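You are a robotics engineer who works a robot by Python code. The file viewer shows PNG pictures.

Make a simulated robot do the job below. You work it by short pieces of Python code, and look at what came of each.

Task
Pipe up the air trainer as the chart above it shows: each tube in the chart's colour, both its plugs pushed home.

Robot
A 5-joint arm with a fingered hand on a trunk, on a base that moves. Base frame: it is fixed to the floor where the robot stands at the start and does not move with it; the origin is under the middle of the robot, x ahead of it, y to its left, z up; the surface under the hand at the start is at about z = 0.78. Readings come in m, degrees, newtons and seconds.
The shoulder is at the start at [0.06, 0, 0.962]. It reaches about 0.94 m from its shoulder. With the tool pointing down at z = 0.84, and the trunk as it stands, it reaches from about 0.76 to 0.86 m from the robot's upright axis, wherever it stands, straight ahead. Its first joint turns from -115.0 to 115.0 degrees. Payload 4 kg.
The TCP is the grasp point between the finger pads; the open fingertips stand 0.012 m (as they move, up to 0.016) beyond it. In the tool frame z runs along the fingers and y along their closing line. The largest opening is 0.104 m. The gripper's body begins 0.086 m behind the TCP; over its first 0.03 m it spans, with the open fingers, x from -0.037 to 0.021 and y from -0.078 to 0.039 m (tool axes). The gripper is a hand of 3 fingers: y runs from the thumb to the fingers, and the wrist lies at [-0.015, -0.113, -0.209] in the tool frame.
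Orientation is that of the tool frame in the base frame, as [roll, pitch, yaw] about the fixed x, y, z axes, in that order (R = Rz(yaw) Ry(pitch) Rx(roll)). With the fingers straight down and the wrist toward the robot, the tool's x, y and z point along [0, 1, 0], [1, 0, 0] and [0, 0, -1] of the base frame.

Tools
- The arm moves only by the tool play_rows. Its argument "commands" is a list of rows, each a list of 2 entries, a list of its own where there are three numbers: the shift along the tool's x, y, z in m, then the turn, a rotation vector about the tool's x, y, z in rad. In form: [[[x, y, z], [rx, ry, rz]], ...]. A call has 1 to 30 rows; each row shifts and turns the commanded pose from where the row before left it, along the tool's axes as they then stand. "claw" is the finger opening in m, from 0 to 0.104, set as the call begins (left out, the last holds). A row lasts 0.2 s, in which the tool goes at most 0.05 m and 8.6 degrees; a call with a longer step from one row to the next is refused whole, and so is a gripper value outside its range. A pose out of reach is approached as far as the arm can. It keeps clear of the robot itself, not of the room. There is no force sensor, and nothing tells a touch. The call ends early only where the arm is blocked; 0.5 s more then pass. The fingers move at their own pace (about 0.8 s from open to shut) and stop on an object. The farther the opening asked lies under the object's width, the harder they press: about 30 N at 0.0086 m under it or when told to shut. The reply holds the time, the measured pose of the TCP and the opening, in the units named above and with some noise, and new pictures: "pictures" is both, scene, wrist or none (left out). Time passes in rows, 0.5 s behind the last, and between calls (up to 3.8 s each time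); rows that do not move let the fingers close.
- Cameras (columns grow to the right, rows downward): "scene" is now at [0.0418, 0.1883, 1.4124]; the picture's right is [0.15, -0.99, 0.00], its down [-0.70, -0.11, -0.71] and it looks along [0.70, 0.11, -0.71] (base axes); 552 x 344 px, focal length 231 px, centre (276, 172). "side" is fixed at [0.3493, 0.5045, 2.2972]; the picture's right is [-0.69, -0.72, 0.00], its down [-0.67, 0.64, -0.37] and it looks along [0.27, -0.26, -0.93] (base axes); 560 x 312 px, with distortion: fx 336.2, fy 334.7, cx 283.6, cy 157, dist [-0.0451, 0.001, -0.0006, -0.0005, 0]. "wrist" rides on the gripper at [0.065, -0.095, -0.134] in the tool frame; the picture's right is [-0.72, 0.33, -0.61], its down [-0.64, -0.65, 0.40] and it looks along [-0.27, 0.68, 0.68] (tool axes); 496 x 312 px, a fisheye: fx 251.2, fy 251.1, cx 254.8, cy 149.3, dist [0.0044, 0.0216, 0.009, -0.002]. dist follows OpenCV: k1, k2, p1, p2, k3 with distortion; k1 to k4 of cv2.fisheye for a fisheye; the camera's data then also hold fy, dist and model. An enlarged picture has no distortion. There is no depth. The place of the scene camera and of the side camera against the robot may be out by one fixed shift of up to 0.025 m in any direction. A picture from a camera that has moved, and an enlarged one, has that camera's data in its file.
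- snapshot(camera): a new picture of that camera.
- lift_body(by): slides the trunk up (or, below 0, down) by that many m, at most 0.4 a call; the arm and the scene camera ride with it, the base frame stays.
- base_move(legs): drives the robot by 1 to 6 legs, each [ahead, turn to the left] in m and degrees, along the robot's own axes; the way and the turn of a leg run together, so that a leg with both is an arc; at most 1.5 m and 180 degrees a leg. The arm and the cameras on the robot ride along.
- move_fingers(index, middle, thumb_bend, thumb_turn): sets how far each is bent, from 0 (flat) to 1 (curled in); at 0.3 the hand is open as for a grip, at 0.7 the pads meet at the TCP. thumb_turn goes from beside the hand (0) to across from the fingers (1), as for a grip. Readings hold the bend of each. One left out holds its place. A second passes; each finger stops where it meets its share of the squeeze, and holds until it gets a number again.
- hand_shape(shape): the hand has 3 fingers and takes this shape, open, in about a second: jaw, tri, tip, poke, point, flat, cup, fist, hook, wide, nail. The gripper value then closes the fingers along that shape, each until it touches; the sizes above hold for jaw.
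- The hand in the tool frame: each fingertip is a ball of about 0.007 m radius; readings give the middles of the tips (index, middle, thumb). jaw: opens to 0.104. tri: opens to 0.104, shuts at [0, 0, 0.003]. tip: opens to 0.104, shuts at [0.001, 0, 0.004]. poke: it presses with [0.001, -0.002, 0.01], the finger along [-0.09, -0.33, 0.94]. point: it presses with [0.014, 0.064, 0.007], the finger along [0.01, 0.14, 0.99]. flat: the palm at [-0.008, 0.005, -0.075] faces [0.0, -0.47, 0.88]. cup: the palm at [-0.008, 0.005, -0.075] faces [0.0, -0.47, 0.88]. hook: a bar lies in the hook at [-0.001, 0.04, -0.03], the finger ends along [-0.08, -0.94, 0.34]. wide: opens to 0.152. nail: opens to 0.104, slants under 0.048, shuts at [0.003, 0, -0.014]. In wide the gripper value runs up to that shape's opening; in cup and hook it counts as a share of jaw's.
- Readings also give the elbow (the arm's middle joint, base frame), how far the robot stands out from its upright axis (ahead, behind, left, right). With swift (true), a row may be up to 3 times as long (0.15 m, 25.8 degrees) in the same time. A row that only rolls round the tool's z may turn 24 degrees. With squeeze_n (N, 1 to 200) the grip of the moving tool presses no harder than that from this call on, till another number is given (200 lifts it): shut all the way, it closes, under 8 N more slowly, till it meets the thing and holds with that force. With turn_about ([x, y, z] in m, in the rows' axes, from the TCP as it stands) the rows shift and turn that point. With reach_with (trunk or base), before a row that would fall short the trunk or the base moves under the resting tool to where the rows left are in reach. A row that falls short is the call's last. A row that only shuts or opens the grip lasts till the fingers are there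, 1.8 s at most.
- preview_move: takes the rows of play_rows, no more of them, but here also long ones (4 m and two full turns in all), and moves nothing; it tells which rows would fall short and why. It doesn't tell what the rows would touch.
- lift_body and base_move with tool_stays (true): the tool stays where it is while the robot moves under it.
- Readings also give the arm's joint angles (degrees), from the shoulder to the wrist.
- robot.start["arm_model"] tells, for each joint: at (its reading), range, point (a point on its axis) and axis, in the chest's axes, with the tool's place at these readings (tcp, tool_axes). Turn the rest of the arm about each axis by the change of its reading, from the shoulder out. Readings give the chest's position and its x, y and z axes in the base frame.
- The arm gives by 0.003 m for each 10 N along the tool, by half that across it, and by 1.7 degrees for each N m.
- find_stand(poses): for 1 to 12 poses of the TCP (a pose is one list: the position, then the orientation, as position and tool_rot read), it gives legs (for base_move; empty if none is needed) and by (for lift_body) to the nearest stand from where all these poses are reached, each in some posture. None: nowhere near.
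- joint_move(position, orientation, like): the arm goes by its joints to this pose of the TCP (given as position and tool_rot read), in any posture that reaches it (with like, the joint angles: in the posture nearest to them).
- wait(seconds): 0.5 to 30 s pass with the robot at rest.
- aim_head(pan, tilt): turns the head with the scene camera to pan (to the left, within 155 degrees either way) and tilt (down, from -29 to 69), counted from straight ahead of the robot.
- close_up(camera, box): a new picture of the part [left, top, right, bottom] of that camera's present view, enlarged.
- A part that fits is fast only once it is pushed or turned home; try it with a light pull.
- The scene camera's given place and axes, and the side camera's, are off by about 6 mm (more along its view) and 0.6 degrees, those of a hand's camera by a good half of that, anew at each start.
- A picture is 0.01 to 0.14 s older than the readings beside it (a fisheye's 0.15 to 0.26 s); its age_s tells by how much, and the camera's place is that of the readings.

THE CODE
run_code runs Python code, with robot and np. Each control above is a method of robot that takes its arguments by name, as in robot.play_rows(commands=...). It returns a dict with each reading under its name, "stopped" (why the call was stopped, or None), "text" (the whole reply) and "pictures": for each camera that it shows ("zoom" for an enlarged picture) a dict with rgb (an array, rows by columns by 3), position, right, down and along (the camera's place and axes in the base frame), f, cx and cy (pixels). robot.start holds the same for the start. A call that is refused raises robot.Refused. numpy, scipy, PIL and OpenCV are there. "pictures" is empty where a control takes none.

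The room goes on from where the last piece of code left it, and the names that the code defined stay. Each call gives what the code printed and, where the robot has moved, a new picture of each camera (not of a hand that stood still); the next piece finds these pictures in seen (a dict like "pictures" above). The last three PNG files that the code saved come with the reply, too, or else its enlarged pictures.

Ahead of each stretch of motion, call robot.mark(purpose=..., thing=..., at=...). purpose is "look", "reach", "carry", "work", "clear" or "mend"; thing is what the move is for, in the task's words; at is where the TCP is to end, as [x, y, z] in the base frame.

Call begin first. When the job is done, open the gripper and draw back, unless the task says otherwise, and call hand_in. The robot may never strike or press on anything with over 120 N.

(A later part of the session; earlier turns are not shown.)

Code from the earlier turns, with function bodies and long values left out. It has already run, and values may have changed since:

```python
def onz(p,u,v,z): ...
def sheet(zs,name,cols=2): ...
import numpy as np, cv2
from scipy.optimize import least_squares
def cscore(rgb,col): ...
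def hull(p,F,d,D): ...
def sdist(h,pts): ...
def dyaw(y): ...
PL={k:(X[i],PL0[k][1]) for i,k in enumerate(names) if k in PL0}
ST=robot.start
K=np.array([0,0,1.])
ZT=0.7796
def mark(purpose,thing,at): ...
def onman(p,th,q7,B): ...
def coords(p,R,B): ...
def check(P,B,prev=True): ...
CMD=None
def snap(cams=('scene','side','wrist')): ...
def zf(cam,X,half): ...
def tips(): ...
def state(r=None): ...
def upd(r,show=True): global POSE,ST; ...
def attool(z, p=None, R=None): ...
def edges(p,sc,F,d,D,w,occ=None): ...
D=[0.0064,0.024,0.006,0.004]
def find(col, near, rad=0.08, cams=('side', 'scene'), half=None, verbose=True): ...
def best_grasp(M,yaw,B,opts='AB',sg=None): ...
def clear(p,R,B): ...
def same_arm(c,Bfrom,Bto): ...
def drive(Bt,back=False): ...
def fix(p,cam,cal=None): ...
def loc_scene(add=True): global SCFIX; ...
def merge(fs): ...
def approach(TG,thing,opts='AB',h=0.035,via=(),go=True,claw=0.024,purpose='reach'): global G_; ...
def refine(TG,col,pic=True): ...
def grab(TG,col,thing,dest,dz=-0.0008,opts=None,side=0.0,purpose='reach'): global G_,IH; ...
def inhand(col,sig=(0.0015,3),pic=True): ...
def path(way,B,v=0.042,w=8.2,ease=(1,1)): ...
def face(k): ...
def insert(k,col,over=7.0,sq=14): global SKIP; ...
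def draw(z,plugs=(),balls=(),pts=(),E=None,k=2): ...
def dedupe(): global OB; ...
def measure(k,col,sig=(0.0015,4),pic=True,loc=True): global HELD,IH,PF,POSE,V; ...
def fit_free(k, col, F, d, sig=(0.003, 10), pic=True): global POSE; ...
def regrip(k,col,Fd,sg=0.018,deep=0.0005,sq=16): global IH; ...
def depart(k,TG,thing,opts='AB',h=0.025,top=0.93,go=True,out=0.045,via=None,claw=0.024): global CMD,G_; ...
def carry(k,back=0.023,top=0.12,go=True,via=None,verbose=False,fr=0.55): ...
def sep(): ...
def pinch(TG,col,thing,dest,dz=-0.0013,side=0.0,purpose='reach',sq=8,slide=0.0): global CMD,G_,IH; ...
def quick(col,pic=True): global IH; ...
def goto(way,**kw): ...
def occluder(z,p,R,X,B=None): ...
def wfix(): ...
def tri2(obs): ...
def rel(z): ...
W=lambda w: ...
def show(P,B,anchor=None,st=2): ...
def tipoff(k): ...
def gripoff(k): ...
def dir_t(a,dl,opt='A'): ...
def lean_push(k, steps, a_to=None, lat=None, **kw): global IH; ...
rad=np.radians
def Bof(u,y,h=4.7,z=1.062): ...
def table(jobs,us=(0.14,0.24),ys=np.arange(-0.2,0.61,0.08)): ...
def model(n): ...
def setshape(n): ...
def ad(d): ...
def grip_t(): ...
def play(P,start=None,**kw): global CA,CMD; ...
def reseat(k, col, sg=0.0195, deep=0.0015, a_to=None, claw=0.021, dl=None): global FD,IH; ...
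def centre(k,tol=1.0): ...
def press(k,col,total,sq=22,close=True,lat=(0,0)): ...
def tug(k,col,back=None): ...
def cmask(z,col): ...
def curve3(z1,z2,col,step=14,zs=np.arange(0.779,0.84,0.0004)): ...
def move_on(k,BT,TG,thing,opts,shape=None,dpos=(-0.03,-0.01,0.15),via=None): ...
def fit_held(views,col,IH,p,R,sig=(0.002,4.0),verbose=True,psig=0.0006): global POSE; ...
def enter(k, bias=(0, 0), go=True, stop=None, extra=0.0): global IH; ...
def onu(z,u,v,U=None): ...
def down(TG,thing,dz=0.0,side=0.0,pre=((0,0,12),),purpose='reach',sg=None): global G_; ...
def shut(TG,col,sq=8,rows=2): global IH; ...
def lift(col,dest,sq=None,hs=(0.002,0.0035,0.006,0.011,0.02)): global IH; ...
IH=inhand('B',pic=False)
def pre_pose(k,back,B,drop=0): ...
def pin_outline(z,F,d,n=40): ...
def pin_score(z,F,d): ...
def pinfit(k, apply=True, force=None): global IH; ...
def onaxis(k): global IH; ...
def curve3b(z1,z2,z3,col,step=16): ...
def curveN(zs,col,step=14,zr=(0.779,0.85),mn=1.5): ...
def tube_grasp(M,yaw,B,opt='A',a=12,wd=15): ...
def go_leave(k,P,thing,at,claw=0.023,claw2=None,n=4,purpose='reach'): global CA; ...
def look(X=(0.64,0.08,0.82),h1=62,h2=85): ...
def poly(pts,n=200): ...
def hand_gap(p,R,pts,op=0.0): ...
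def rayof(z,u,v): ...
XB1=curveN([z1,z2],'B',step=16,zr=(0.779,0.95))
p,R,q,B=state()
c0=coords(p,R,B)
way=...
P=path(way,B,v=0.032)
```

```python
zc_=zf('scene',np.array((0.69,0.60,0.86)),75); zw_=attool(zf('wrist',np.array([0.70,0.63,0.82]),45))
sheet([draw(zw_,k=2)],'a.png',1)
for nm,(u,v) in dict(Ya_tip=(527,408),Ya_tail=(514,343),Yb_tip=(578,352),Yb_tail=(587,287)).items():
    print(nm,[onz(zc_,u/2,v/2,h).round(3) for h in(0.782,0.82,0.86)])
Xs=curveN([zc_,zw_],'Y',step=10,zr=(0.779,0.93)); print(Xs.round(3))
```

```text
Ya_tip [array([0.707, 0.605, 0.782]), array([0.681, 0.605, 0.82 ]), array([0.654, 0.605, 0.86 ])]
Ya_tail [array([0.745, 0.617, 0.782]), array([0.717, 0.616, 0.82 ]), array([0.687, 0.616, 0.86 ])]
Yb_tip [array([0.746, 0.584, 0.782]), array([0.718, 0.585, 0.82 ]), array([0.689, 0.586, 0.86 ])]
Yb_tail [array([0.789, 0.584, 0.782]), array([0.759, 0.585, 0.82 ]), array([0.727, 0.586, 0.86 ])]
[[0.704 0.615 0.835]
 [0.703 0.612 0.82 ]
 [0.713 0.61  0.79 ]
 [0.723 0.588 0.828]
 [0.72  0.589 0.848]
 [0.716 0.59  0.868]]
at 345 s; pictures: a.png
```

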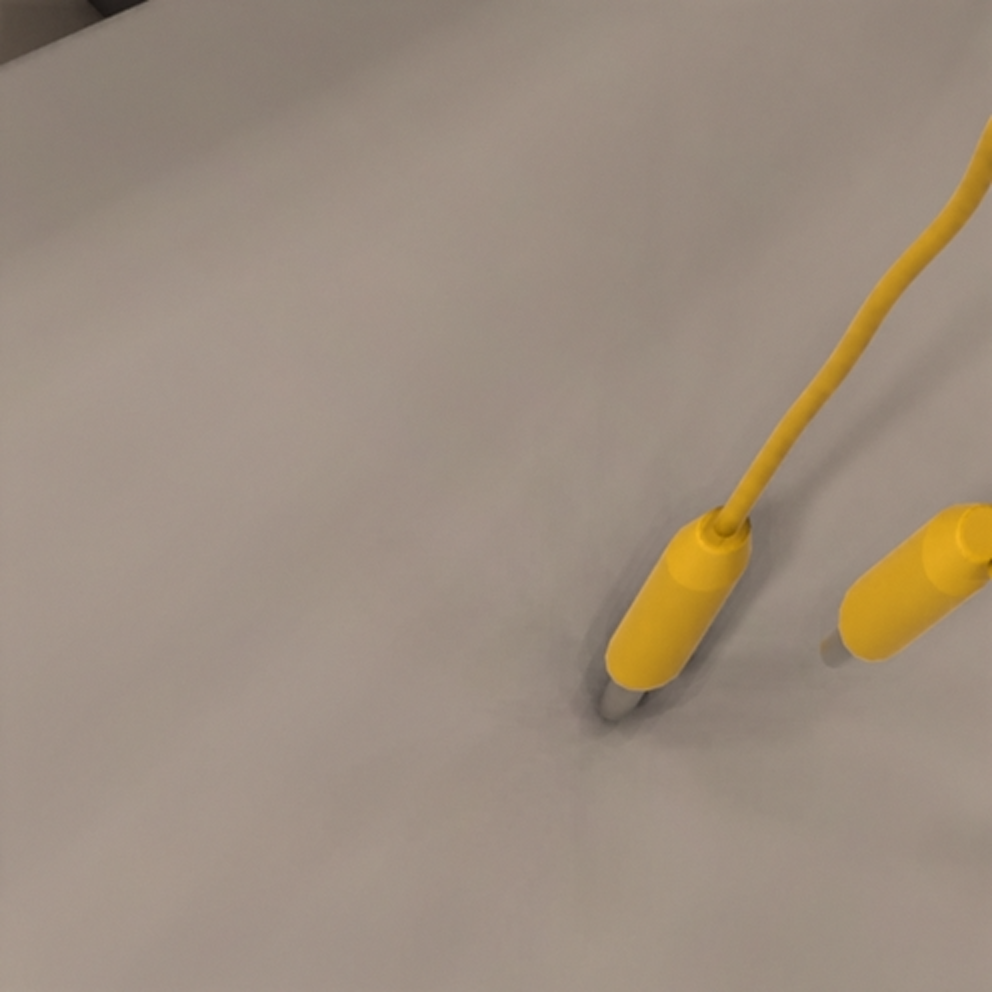

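```python
p,R,q,B=state(); c0=coords(p,R,B)
way=[c0,W([0.742,0.637,1.04,120,0]),W([0.762,0.668,1.034,120,0]),W([0.757,0.664,1.012,123,0]),W([0.725,0.62,0.985,129,0]),W([0.665,0.612,0.96,138,0]),W([0.595,0.612,0.915,150,0]),W([0.54,0.612,0.86,161,0]),W([0.513,0.612,0.805,168,0])]
P=path(way,B,v=0.022)
if check(P,B):
    mark('carry','yellow tube to the free end of the bench',way[-1][:3]); play(P)
    look((0.62,0.60,0.80),55,75)
```

```text
rows 22 min table 0.019 panel 0.081 far 0.000 qmin [-29.   5. 118. -13.  -0.] qmax [-17.  23. 137.  11.   0.]
every row is in reach
  t 353.6 p [0.5133 0.612  0.8037] q [-29.  23. 136.   9.   0.] sep 8.7 give mm [ 0.3  0.  -1.3]
at 354 s; pictures: scene, wrist, side, a.png, b.png, c.png
```

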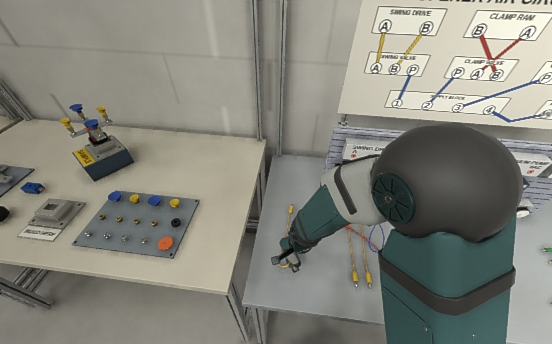

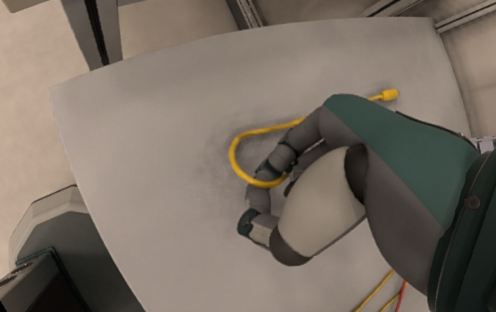

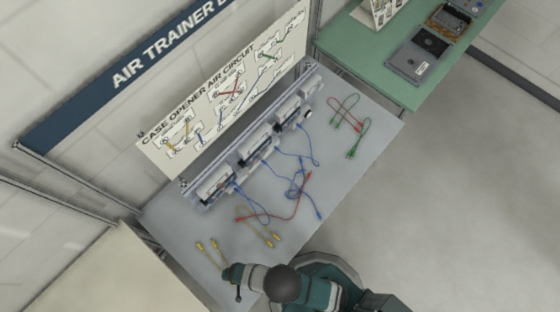

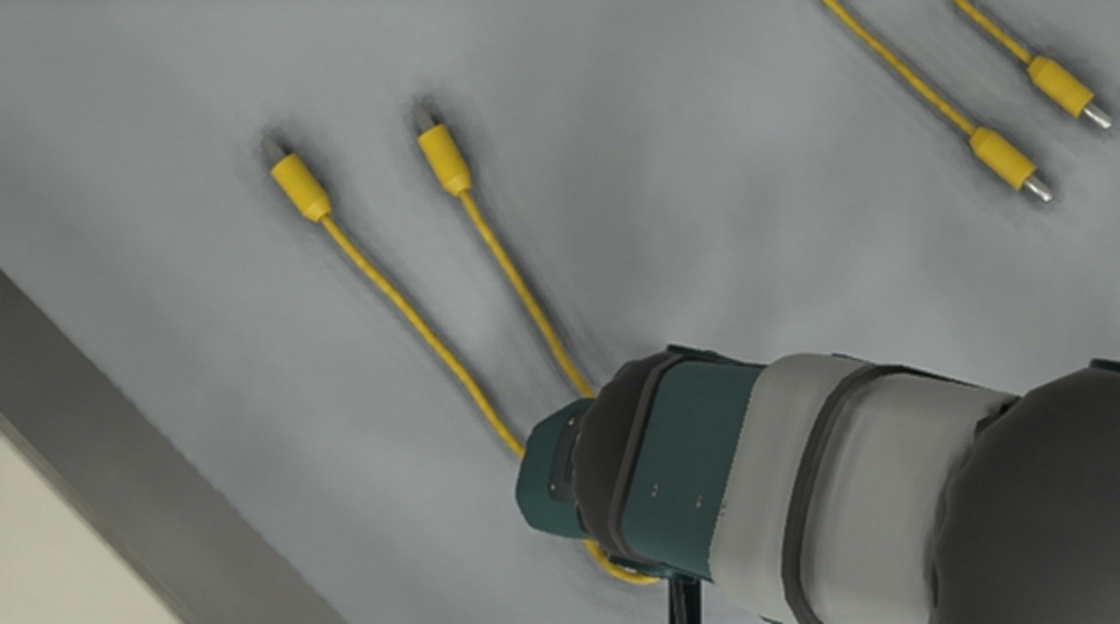

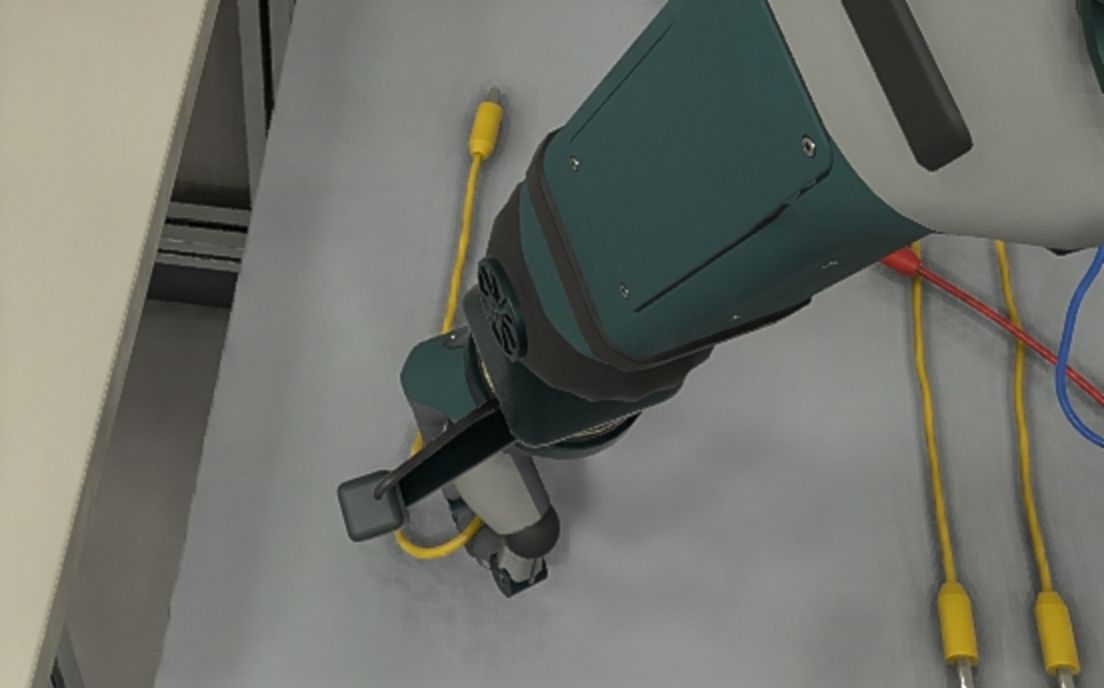

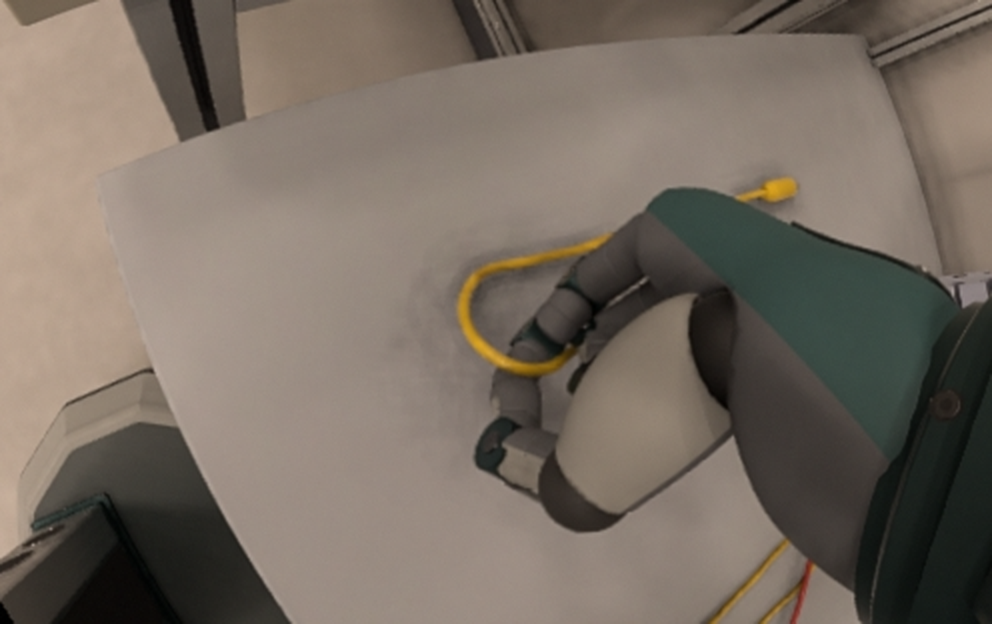

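```python
p,R,q,B=state(); c0=coords(p,R,B)
c1=c0+[0.002,0,0.012,0,0]; c2=c0+[0.012,0.002,0.022,rad(-3),0]; c3=c0+[0.025,-0.005,0.085,rad(-10),0]
P=path([c0,c1],B,v=0.008); P+=[P[-1]]+path([c1,c2,c3],B,v=0.025)
if check(P,B):
    mark('clear','yellow tube',c3[:3]); play(P,claw=0.085)
look((0.62,0.60,0.80),55,75)
X=np.array([0.62,0.14,0.79]); sheet([draw(zf('side',X,48),k=2)],'b.png',1)
```

```text
rows 9 min table 0.021 panel 0.216 far 0.000 qmin [-29.   7. 136.   8.   0.] qmax [-26.  23. 139.  11.   0.]
every row is in reach
  t 358.9 p [0.5375 0.6061 0.8893] q [-26.   7. 139.  12.   0.] sep 99.8 give mm [-0.9 -0.9  0.6]
at 359 s; pictures: scene, wrist, side, a.png, c.png, b.png
```

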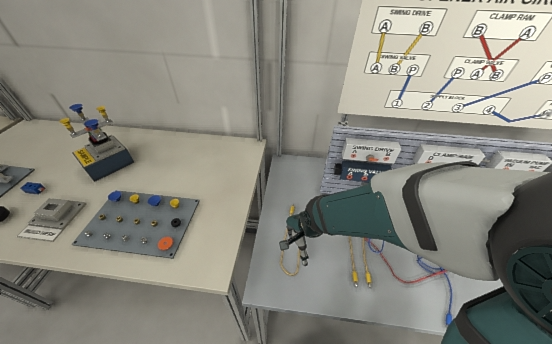

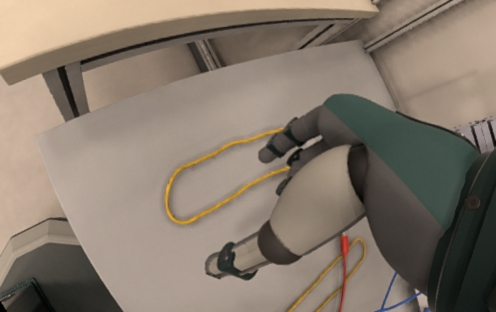

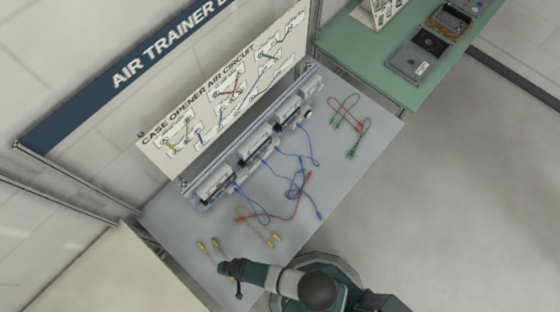

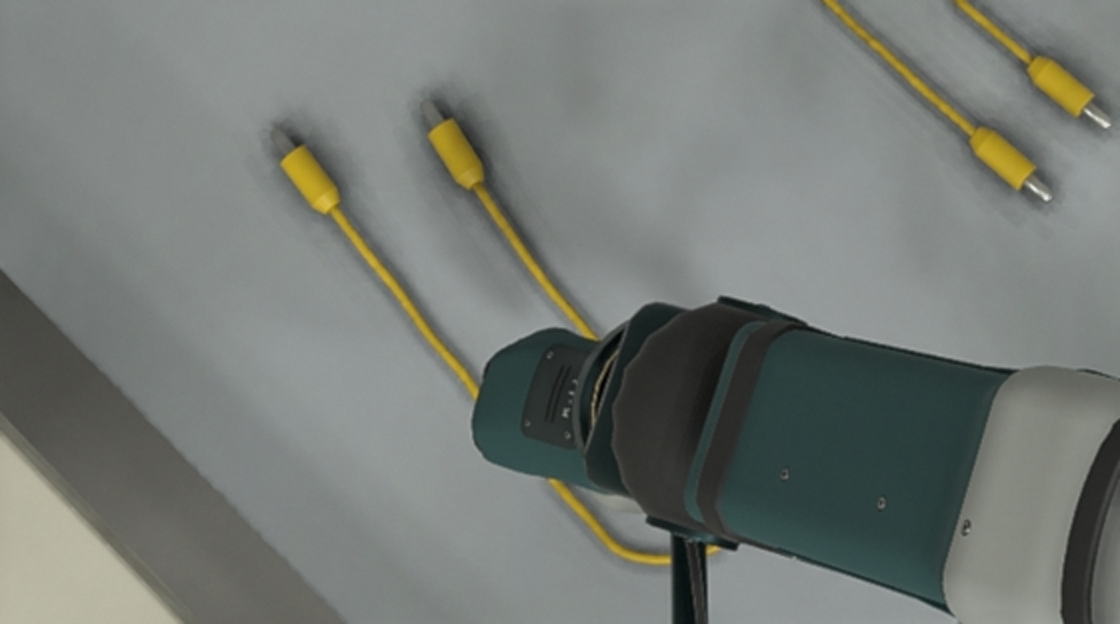

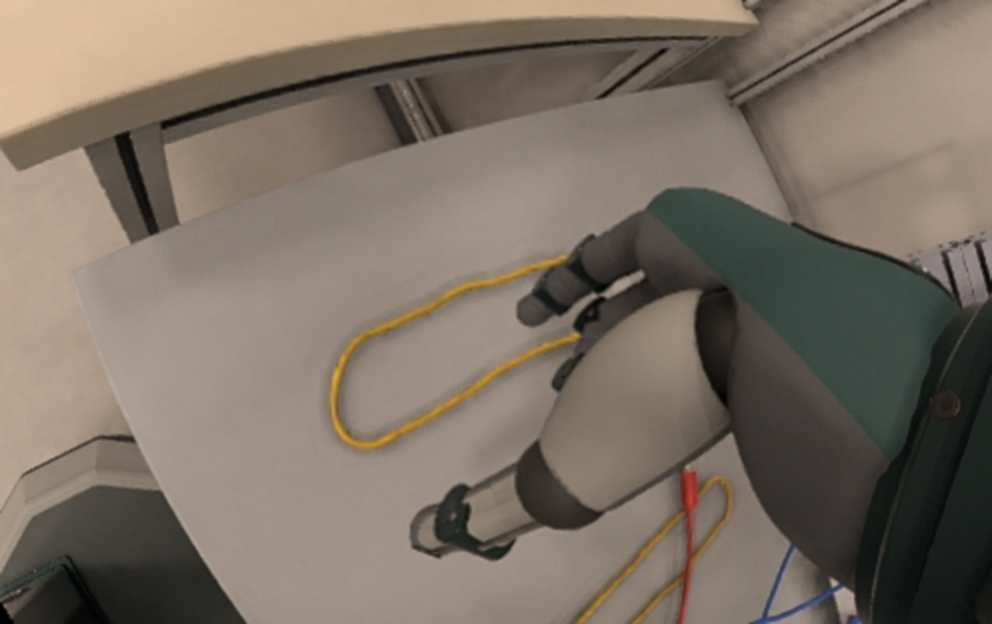

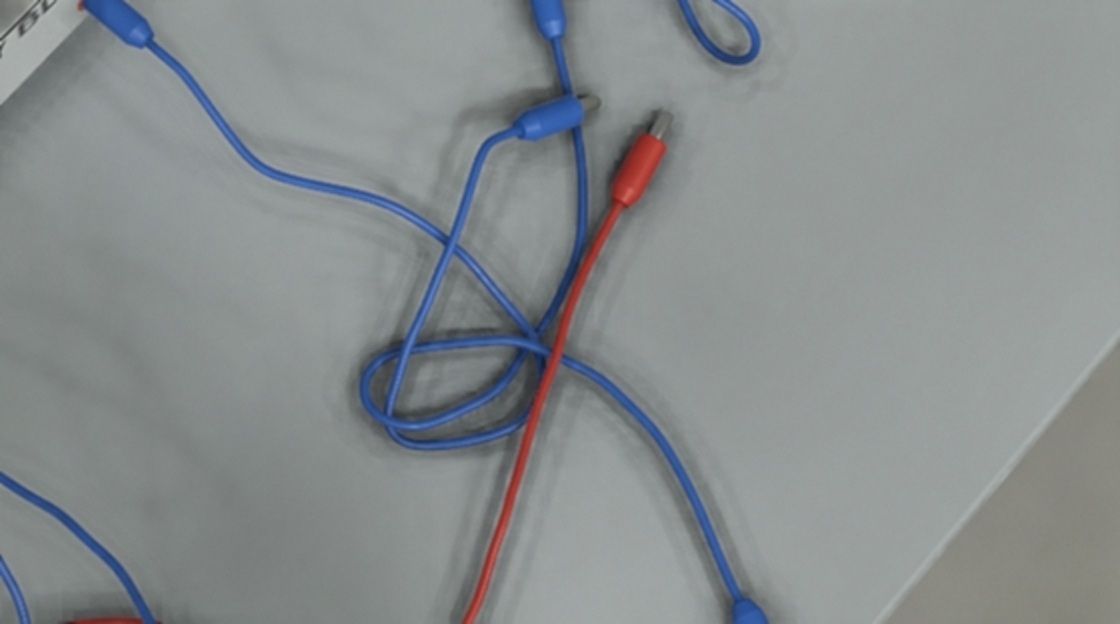

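```python
snap(('side','scene'))
for nm,col,near in(('R1b','R',(0.62,0.10)),('R1a','R',(0.70,0.47)),('B3f','B',(0.48,0.19)),('B3r','B',(0.69,0.08)),('Y2a','Y',(0.735,0.655)),('Y2b','Y',(0.70,0.59)),('G1','G',(0.58,-0.13))):
    print(nm); fs=find(col,np.r_[near,0.788],0.035,cams=('side',))
    if fs and nm!='G1':
        try: PL[nm]=merge(fs)
        except Exception as e: print(e)
p,R,q,B=state(); g=best_grasp(*PL['R1b'],B); print(g[:3],np.degrees(g[5]).round(0))
table([('R1b','CVA'),('R1a','CRA'),('Y2b','SVA'),('Y2a','SDA')],us=(0.14,0.22),ys=np.arange(-0.1,0.61,0.07))
```

```text
R1b
  found R side [0.6391 0.0753 0.788 ] yaw -72.3 good edges 109
R1a
  found R side [0.71   0.4477 0.788 ] yaw 63.7 good edges 100
B3f
  found B side [0.4742 0.1768 0.788 ] yaw 159.8 good edges 102
B3r
  found B side [0.6792 0.0838 0.788 ] yaw -112.7 good edges 70
Y2a
  found Y side [0.7377 0.6455 0.788 ] yaw -2.8 good edges 95
Y2b
  found Y side [0.7018 0.5924 0.788 ] yaw -8.0 good edges 60
G1
  found G side [ 0.5835 -0.1489  0.788 ] yaw 101.4 good edges 93
  found G side [ 0.569  -0.1623  0.788 ] yaw 108.8 good edges 96
(np.float64(5.634436847512876), 'A', array([ 40.5539,  -1.5152, -14.3219])) [ 42.  42. 125. -39. -56.]
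                  -0.10   -0.03    0.04    0.11    0.18    0.25    0.32    0.39    0.46    0.53    0.60
R1b  CVA  u=0.14     .       .    A10/0   A 4/0   A 1/0   A 0/0   A 1/0   A 3/0   A 6/0   A 8/0   A11/0  
R1b  CVA  u=0.22  B11/0      .       .       .       .    A 3/0   A 3/0   A 5/0   A 9/0   A13/0      .   
R1a  CRA  u=0.14     .       .    B12/0   B 7/0   B 3/0   B 1/0   B 0/0   B 1/0   B 4/0   B 9/99     .   
R1a  CRA  u=0.22     .       .       .    B11/0   B 5/0   B 1/0   B 0/0   B 1/0   B 5/0   B11/0      .   
Y2b  SVA  u=0.14     .    A 1/99  A 0/0   A 0/0   A 1/0   A 2/0   A 4/0   A 9/0   A14/0      .       .   
Y2b  SVA  u=0.22  A 3/99  A 2/0   A 1/0   A 0/0   A 0/0   A 1/0   A 3/0   A 6/0   A12/0      .       .   
Y2a  SDA  u=0.14     .       .    A 0/0   A 0/0   A 1/0   A 3/0   A 6/0   A10/0      .       .       .   
Y2a  SDA  u=0.22     .    A 1/0   A 0/0   A 0/0   A 0/0   A 2/0   A 4/0   A 7/0   A13/0      .       .
at 359 s; pictures: 1913_zoom.png, 1914_zoom.png, 1915_zoom.png
```

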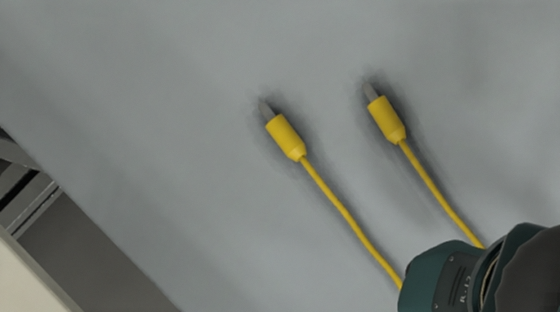

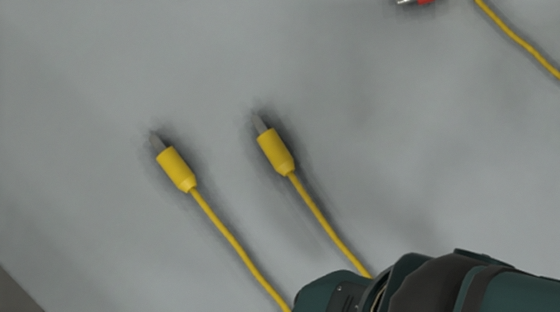

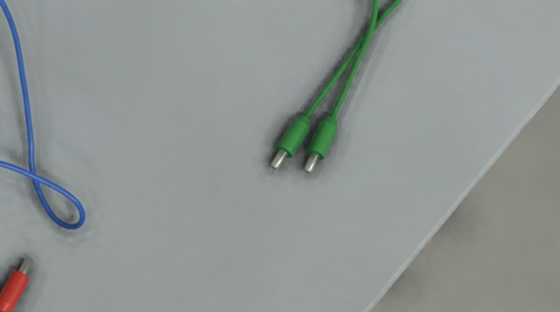

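```python
TIP60={'i':np.array([0.0003,0.0356,-0.0046]),'t':np.array([-0.0011,-0.0383,-0.0063])}
def tip_pose(X,R0,B,f='i'):
    # tool pose near R0, on the arm's manifold, with that fingertip (hand open 0.06) at X
    c=coords(X-R0@TIP60[f],R0,B); p_=c[:3]
    for i in range(4): R_=onman(p_,c[3],c[4],B); p_=X-R_@TIP60[f]
    return p_,R_
p,R,q,B=state(); M,y=PL['R1b']; d=dyaw(y); s=np.cross(K,d)
TGn=(M-s*0.014,y-rad(12)); G_=best_grasp(*TGn,B,'A'); print(G_[:3])
X0=M+d*0.004+s*0.0175; X0[2]=ZT+0.0088; X1=X0-s*0.021
g0=tip_pose(X0,G_[4],B); g1=tip_pose(X1,G_[4],B); cg=coords(*g0,B); print(cg[:3],np.degrees(cg[3:]),'thumb',g0[0]+g0[1]@TIP60['t'],g1[0]+g1[1]@TIP60['t'])
c0=coords(p,R,B)
way=[c0,W([0.60,0.53,0.955,152,-8]),W([0.645,0.36,0.975,143,-22]),W([0.635,0.17,0.91,135,-42]),cg+[0,0.004,0.055,0,0],cg+[0,0,0.03,0,0]]
P=path(way,B); print([round(hand_gap(*x,XB1[6:28])[0],3) for x in P])
if check(P,B):
    mark('reach','red plug',G_[3]); play(P,claw=0.06)
snap(); z=attool(zf('wrist',X0,70)); sheet([draw(z,k=2,plugs=[(M+d*.015,d)],balls=[(X0,.007),(X1,.007)])],'a.png',1)
sheet([draw(zf(c,X0,28),k=1,plugs=[(M+d*.015,d)],balls=[(X0,.007),(X1,.007)]) for c in('side','scene')],'b.png',2)
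```

```text
(np.float64(1.1323768276327792), 'A', array([37.2127, -0.6635, -6.2482]))
[0.6213 0.074  0.7875] [130.0179 -51.5368] thumb [0.5831 0.0771 0.7935] [0.5631 0.0716 0.7946]
[np.float64(0.21), np.float64(0.197), np.float64(0.18), np.float64(0.157), np.float64(0.132), np.float64(0.108), np.float64(0.087), np.float64(0.08), np.float64(0.088), np.float64(0.103), np.float64(0.124), np.float64(0.148), np.float64(0.16), np.float64(0.155), np.float64(0.154), np.float64(0.15), np.float64(0.147)]
rows 17 min table 0.042 panel 0.092 far 0.000 qmin [-24.  -3. 129. -33. -52.] qmax [ 42.  34. 139.  17.  -1.]
every row is in reach
  t 362.8 p [0.6233 0.076  0.8186] q [ 42.  34. 130. -34. -51.] sep 73.6 give mm [2.1 1.8 1.1]
at 363 s; pictures: scene, wrist, side, a.png, b.png
```

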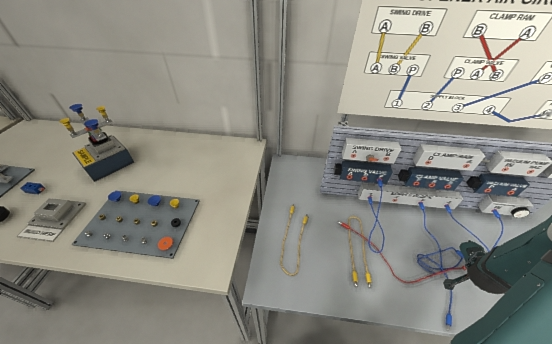

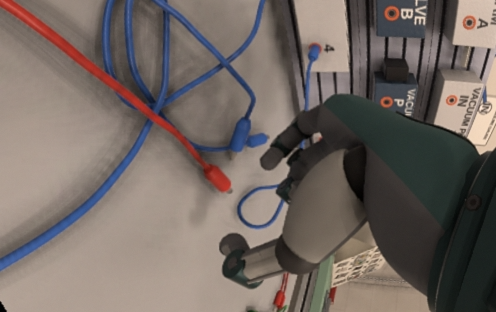

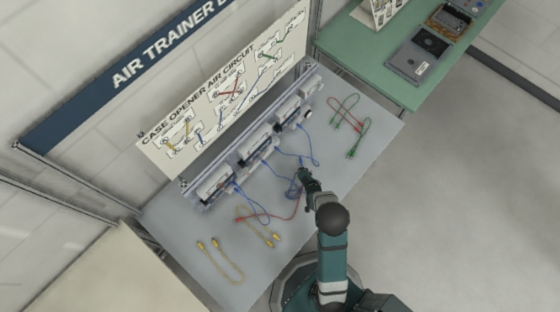

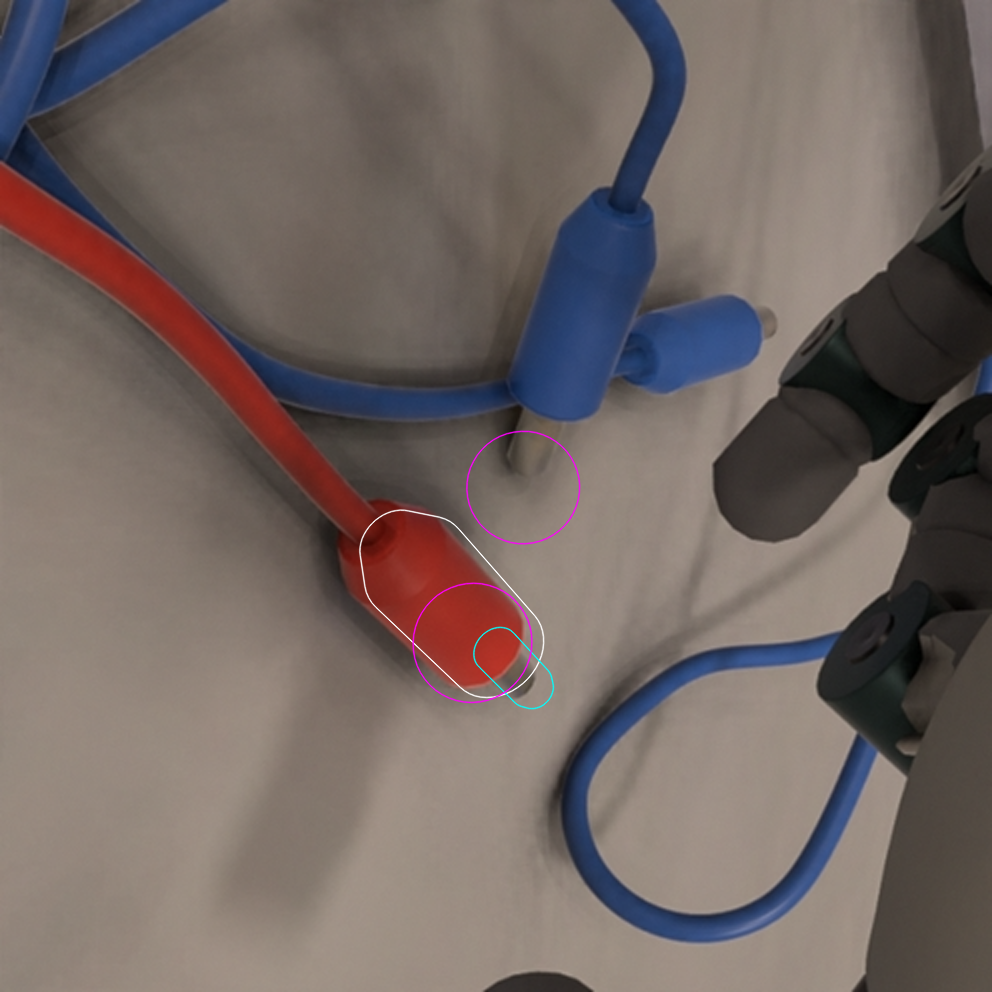

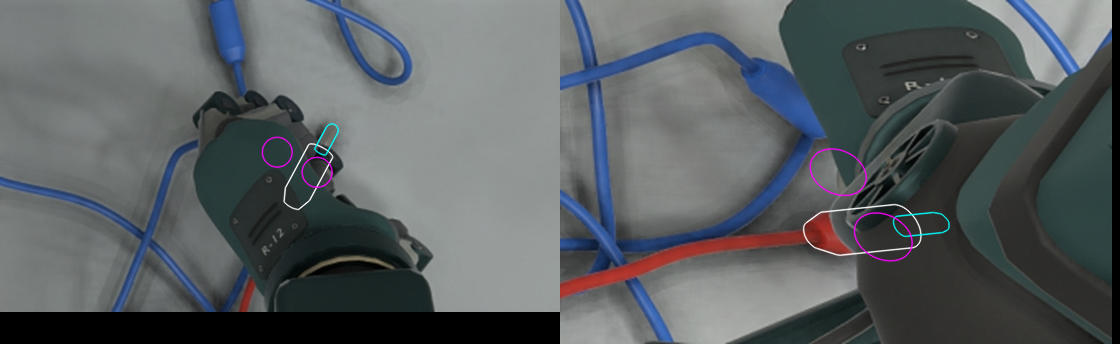

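```python
TG=refine(PL['R1b'],'R'); print(TG[0],np.degrees(TG[1]))
```

```text
refine mm [-0.2  1.6 -2.3] deg 0.3 edges 107 res 0.53
[0.6389 0.0769 0.7857] -71.96325632940707
at 363 s; pictures: a.png
```

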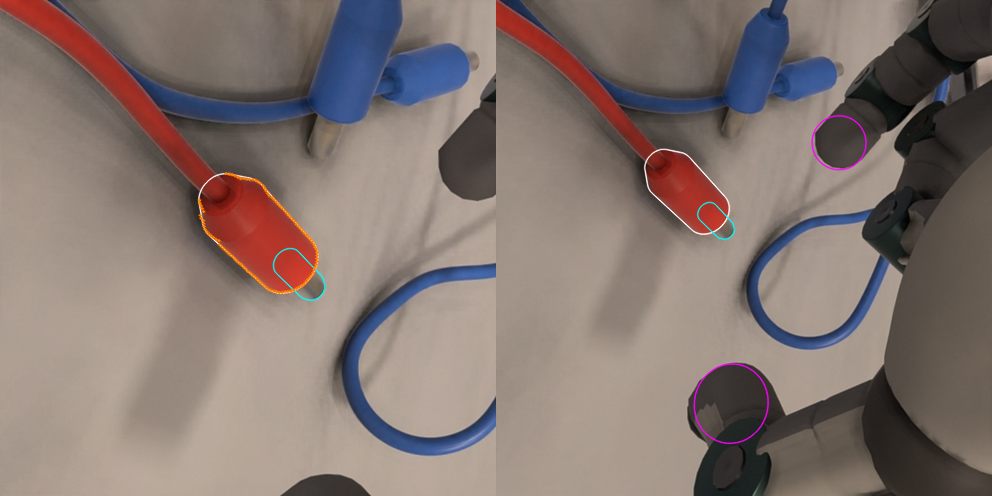

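```python
def gather(TG,thing,opt,f='i',gap=0.0175,shift=0.006,dyw=0,along=0.0,go=True,sg=0.019):
    # the steep fingertip f goes down beside the plug; half closing then slides the plug to the middle of the hand
    global G_
    p,R,q,B=state(); M,y=TG; d=dyaw(y); s=np.cross(K,d)*(1 if (opt=='A')==(f=='i') else -1)
    G_=best_grasp(M-s*0.025+d*along,y+rad(dyw),B,opt,sg); c=coords(G_[3],G_[4],B)
    X0=M+d*(0.015-sg+along)+s*gap+K*0.002; g0=tip_pose(X0,G_[4],B,f); cg=coords(*g0,B)
    P=path([coords(p,R,B),cg+[0,0,0.012,0,0],cg],B,v=0.016); print('  grasp',G_[1],G_[2].round(1),'other tip z %.4f'%(g0[0]+g0[1]@TIP60['t' if f=='i' else 'i'])[2],'X0',X0)
    zt=g0[1][:,2]; e=[cg+np.r_[zt*0.0088*a-s*shift*b,0,0] for a,b in((0.7,0.5),(1,1))]; P2=[(x[:3],onman(x[:3],x[3],x[4],B)) for x in e]
    if check(P+P2,B) and go:
        mark('reach',thing,P2[-1][0]); play(P); play(P2,start=P[-1],claw=0.023,squeeze_n=12)
        p,R,q,B=state(); T=tips(); t=T[0 if f=='i' else 2]; y2=y+rad(dyw); d2=dyaw(y2); s2=np.cross(K,d2)*np.sign(s@np.cross(K,d))
        M2=t-s2*0.0138-d2*(0.015-sg+along); M2[2]=M[2]; return M2,y2
TGn=gather(TG,'red plug','A',dyw=-11)
snap(); z=attool(zf('wrist',TGn[0],60)); T=tips(); d=dyaw(TGn[1]); print(T,TGn)
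sheet([draw(z,k=2,plugs=[(TGn[0]+d*.015,d)],balls=[(T[0],.007),(T[2],.007)])],'a.png',1)
```

```text
grasp A [37.9 -0.8 -7.8] other tip z 0.7898 X0 [0.6543 0.0861 0.7877]
rows 6 min table 0.001 panel 0.105 far 0.000 qmin [ 42.  35. 129. -40. -51.] qmax [ 43.  41. 130. -35. -51.]
every row is in reach
  t 363.9 p [0.6175 0.0817 0.785 ] q [ 42.  39. 129. -39. -51.] sep 73.6 give mm [-1.3 -1.4  0.9]
  t 364.8 p [0.6131 0.0753 0.7781] q [ 43.  40. 129. -39. -51.] sep 45.0 give mm [ 0.1 -0.8  1. ]
[[0.6354 0.0847 0.7882]
 [0.6098 0.0958 0.8211]
 [0.5905 0.0857 0.7893]] (array([0.6222, 0.079 , 0.7857]), np.float64(-1.4479819811241788))
at 365 s; pictures: scene, wrist, side, a.png
```

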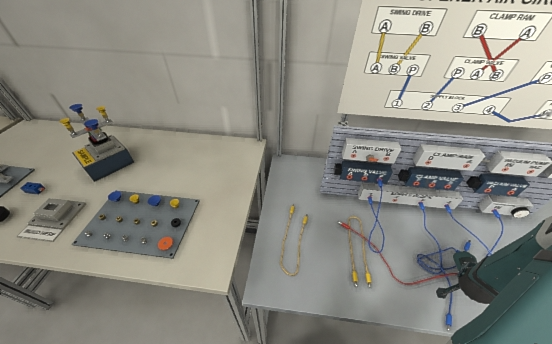

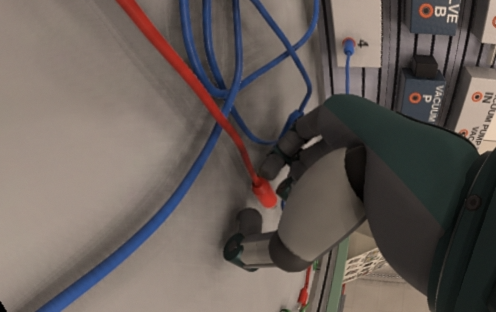

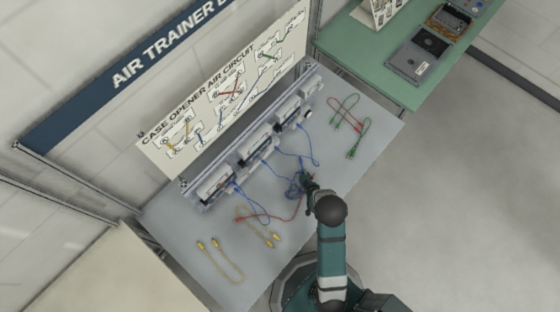

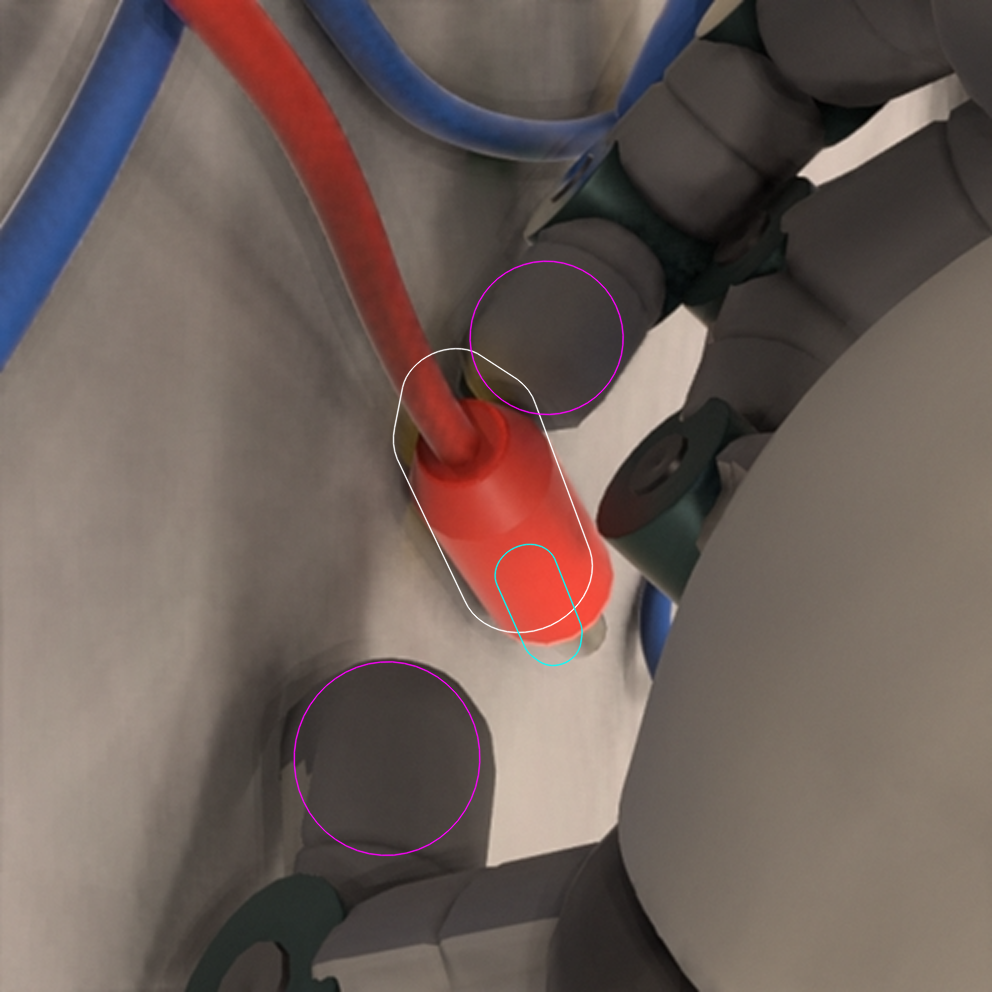

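```python
r=upd(robot.snapshot(camera='wrist')); print('sep',sep())
def refit(TG,col,sig=(0.006,0.006,0.0008,0.25),ws=(0.007,0.005,0.004,0.003,0.002,0.001),pic=True):
    # as refine, for a plug that has been pushed
    upd(robot.snapshot(camera='wrist'),show=False); snap(('wrist',)); M,y=TG; z=attool(zf('wrist',M,60)); sc=cscore(z['rgb'],col); p,R,q,B=state(); x=np.zeros(4)
    mk=lambda x:(M+x[:3]+dyaw(y+x[3])*.015,dyaw(y+x[3])); s_=z['f']/((M-z['position'])@z['along'])
    for w in ws:
        E=edges(z,sc,*mk(x),D,w*s_,occluder(z,p,R,M))
        def f(x):
            e=sdist(hull(z,*mk(x),D),E)+0.3; return np.r_[x/sig,np.sign(e)*np.sqrt(np.log1p(e*e))*0.4]
        s=least_squares(f,x,x_scale=[.001]*3+[.02]); x=s.x
    T=tips(); M2=M+x[:3]; d=dyaw(y+x[3]); Fr=np.stack([d,np.cross(K,d),K],1)
    print('  refit mm',(x[:3]*1000).round(1),'yaw %.1f'%np.degrees(y+x[3]),'edges',len(E),'res %.2f'%np.median(abs(sdist(hull(z,*mk(x),D),E))),'tips in plug frame',((T[[0,2]]-M2)@Fr*1000).round(1).tolist())
    if pic: sheet([draw(z,plugs=[mk(x)],E=E,balls=[(T[0],.007),(T[2],.007)],k=2)],'a.png',1)
    return M2,y+x[3]
TG2=refit((TGn[0]+np.array([0,-0.003,0]),rad(-75)),'R')
```

```text
Traceback (most recent call last):
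  File "code189", line 1, in <module>
    r=upd(robot.snapshot(camera='wrist')); print('sep',sep())
  File "code30", line 10, in upd
    if show: print('t',r['clock'],'stop',r['stopped'],'p',POSE[0],'w',r['grip_width'],'q',np.array(r['joint angles'])[JI],'tips',r['fingertips'][0],r['fingertips'][2],'bend',r['bend'])
                       ~^^^^^^^^^
KeyError: 'clock'
at 365 s; pictures: none, as the robot has not moved
```

```python
def refit(TG,col,sig=(0.006,0.006,0.0008,0.25),ws=(0.007,0.005,0.004,0.003,0.002,0.001),pic=True):
    # as refine, for a plug that has been pushed
    snap(('wrist',)); M,y=TG; z=attool(zf('wrist',M,60)); sc=cscore(z['rgb'],col); p,R,q,B=state(); x=np.zeros(4)
    mk=lambda x:(M+x[:3]+dyaw(y+x[3])*.015,dyaw(y+x[3])); s_=z['f']/((M-z['position'])@z['along'])
    for w in ws:
        E=edges(z,sc,*mk(x),D,w*s_,occluder(z,p,R,M))
        def f(x):
            e=sdist(hull(z,*mk(x),D),E)+0.3; return np.r_[x/sig,np.sign(e)*np.sqrt(np.log1p(e*e))*0.4]
        s=least_squares(f,x,x_scale=[.001]*3+[.02]); x=s.x
    T=tips(); M2=M+x[:3]; d=dyaw(y+x[3]); Fr=np.stack([d,np.cross(K,d),K],1)
    print('  refit mm',(x[:3]*1000).round(1),'yaw %.1f'%np.degrees(y+x[3]),'edges',len(E),'res %.2f'%np.median(abs(sdist(hull(z,*mk(x),D),E))),'tips in plug frame',((T[[0,2]]-M2)@Fr*1000).round(1).tolist())
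    if pic: sheet([draw(z,plugs=[mk(x)],E=E,balls=[(T[0],.007),(T[2],.007)],k=2)],'a.png',1)
    return M2,y+x[3]
TG2=refit((TGn[0]+np.array([0,-0.003,0]),rad(-75)),'R'); print(ST['bend'],ST['fingertips'])
```

```text
  refit mm [-0.2 -1.5  0.7] yaw -75.7 edges 104 res 0.38 tips in plug frame [[-6.5, 15.5, 1.8], [-18.7, -27.8, 2.8]]
[0.7, 0.93, 0.46, 1.0] [[0.0018, 0.0221, -0.014], [-0.0092, -0.0038, -0.0467], [0.0015, -0.0229, -0.0149]]
at 365 s; pictures: a.png
```

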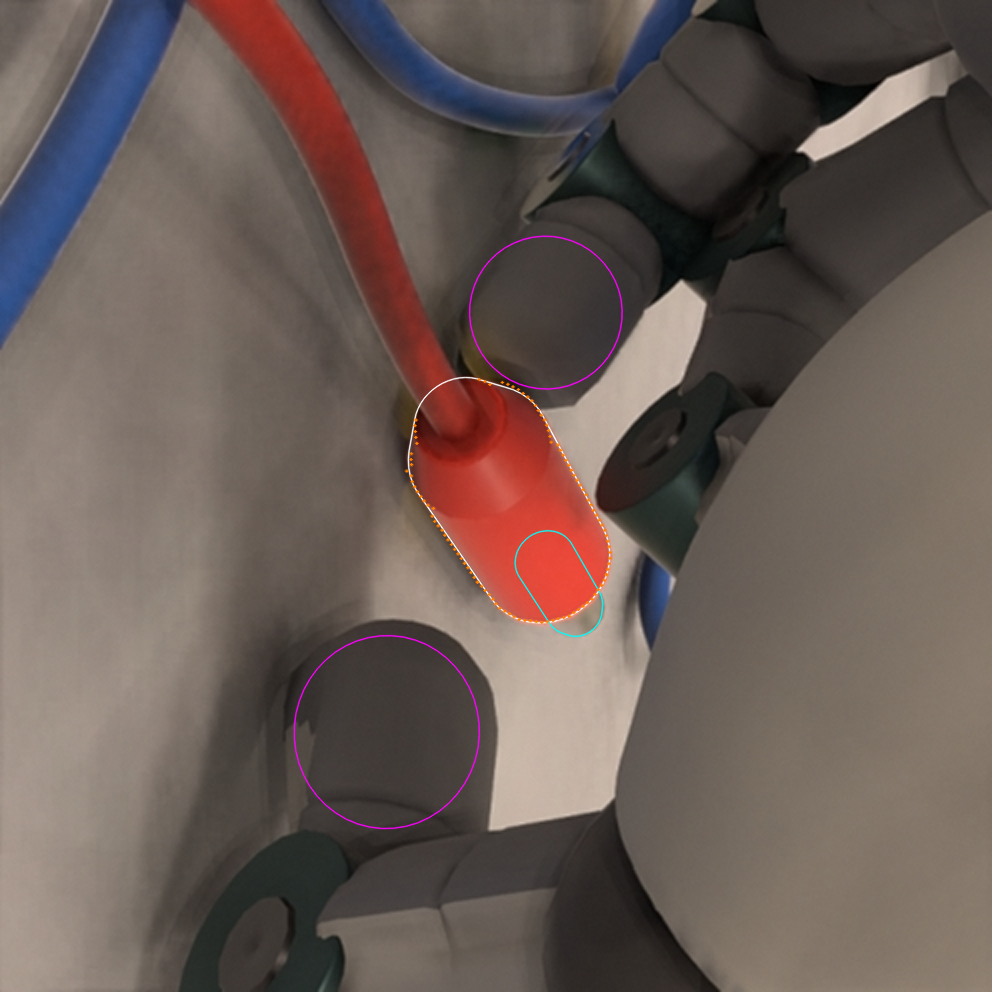

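```python
TG=TG2; down(TG,'red plug',dz=0.0005,side=-0.004,pre=((-6,-1,2),),sg=0.018); print(G_[2])
TG=refit(TG,'R',sig=(0.002,0.002,0.0008,0.06),ws=(0.003,0.002,0.001))
```

```text
rows 3 min table 0.001 panel 0.111 far 0.000 qmin [ 43.  41. 128. -41. -56.] qmax [ 43.  42. 129. -40. -54.]
every row is in reach
  t 366.4 p [0.6164 0.0657 0.7793] q [ 43.  41. 128. -40. -55.] sep 37.3 give mm [-1.1  0.7  1.1]
[ 40.0401  -1.3718 -12.9236]
  refit mm [-4.7 -1.2  0.2] yaw -78.7 edges 81 res 0.31 tips in plug frame [[-0.2, 17.2, 1.4], [-6.7, -19.5, 3.2]]
at 366 s; pictures: scene, wrist, side, a.png
```

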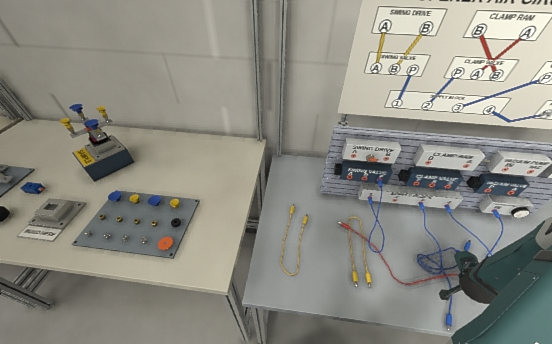

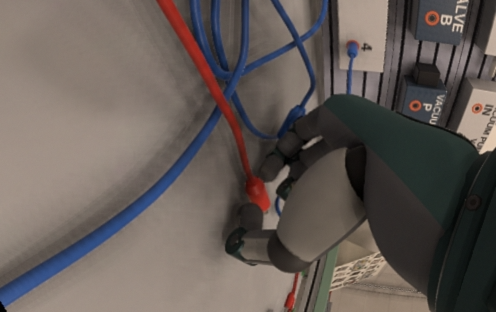

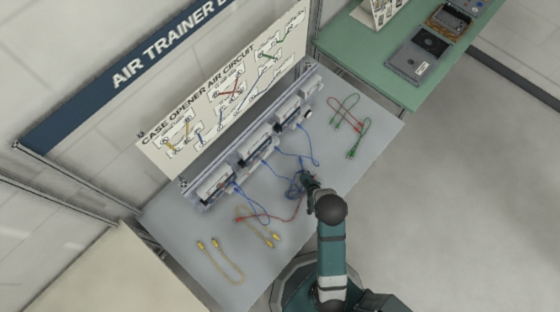

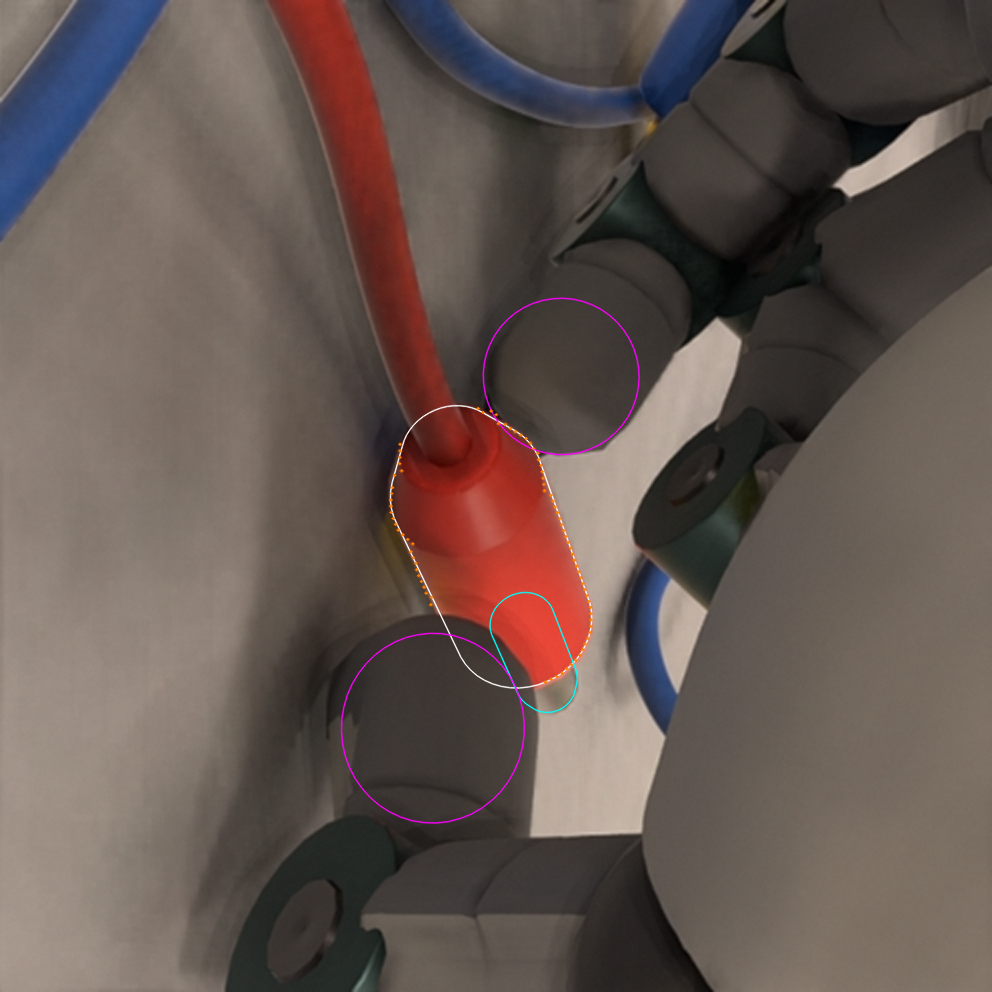

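```python
st=CMD; play([(st[0]-K*0.001,st[1])],start=st)
shut(TG,'R',sq=12); print(ad(IH[1]),grip_t()[1])
if sep()>17: lift('R','CVA',sq=16); print(ad(IH[1]),grip_t()[1])
```

```text
t 366.9 p [0.6174 0.0651 0.7785] q [ 43.  42. 128. -41. -55.] sep 38.2 give mm [-0.1 -0.   1.4]
  sep 27.6 [[0.0032, 0.0125, -0.0142], [0.0028, -0.0151, -0.0156]]
  fit: moved mm [ 1.   0.1 -1.3] turned 1.8 pose [-0.9 -1.3  0.2] edges [('wrist', 61, 1, 0.32), ('side', 35, 11, 0.28), ('scene', 0, 0, 0)] tip sd [0.3 0.4 1.2]
  a 40.3 delta 8.2 sg 16.8 off [1.  0.4 1.1]
(np.float64(40.31002128460614), np.float64(8.230043818422576), 'A') 0.016789996033740096
  t 369.3 p [0.6165 0.0645 0.796 ] q [ 43.  38. 129. -38. -55.] sep 23.2 give mm [-1.1 -0.5 -1.2]
  fit: moved mm [0.6 0.1 0.6] turned 7.6 pose [-0.6 -0.5  0. ] edges [('wrist', 65, 7, 0.37), ('side', 24, 5, 0.36), ('scene', 0, 0, 0)] tip sd [0.3 0.4 1.2]
  a 38.9 delta 0.8 sg 15.9 off [ 1.4 -0.4  1.7]
(np.float64(38.90531786407603), np.float64(0.8207498015051806), 'A') 0.015885888464868256
at 369 s; pictures: scene, wrist, side, a.png, b.png
```

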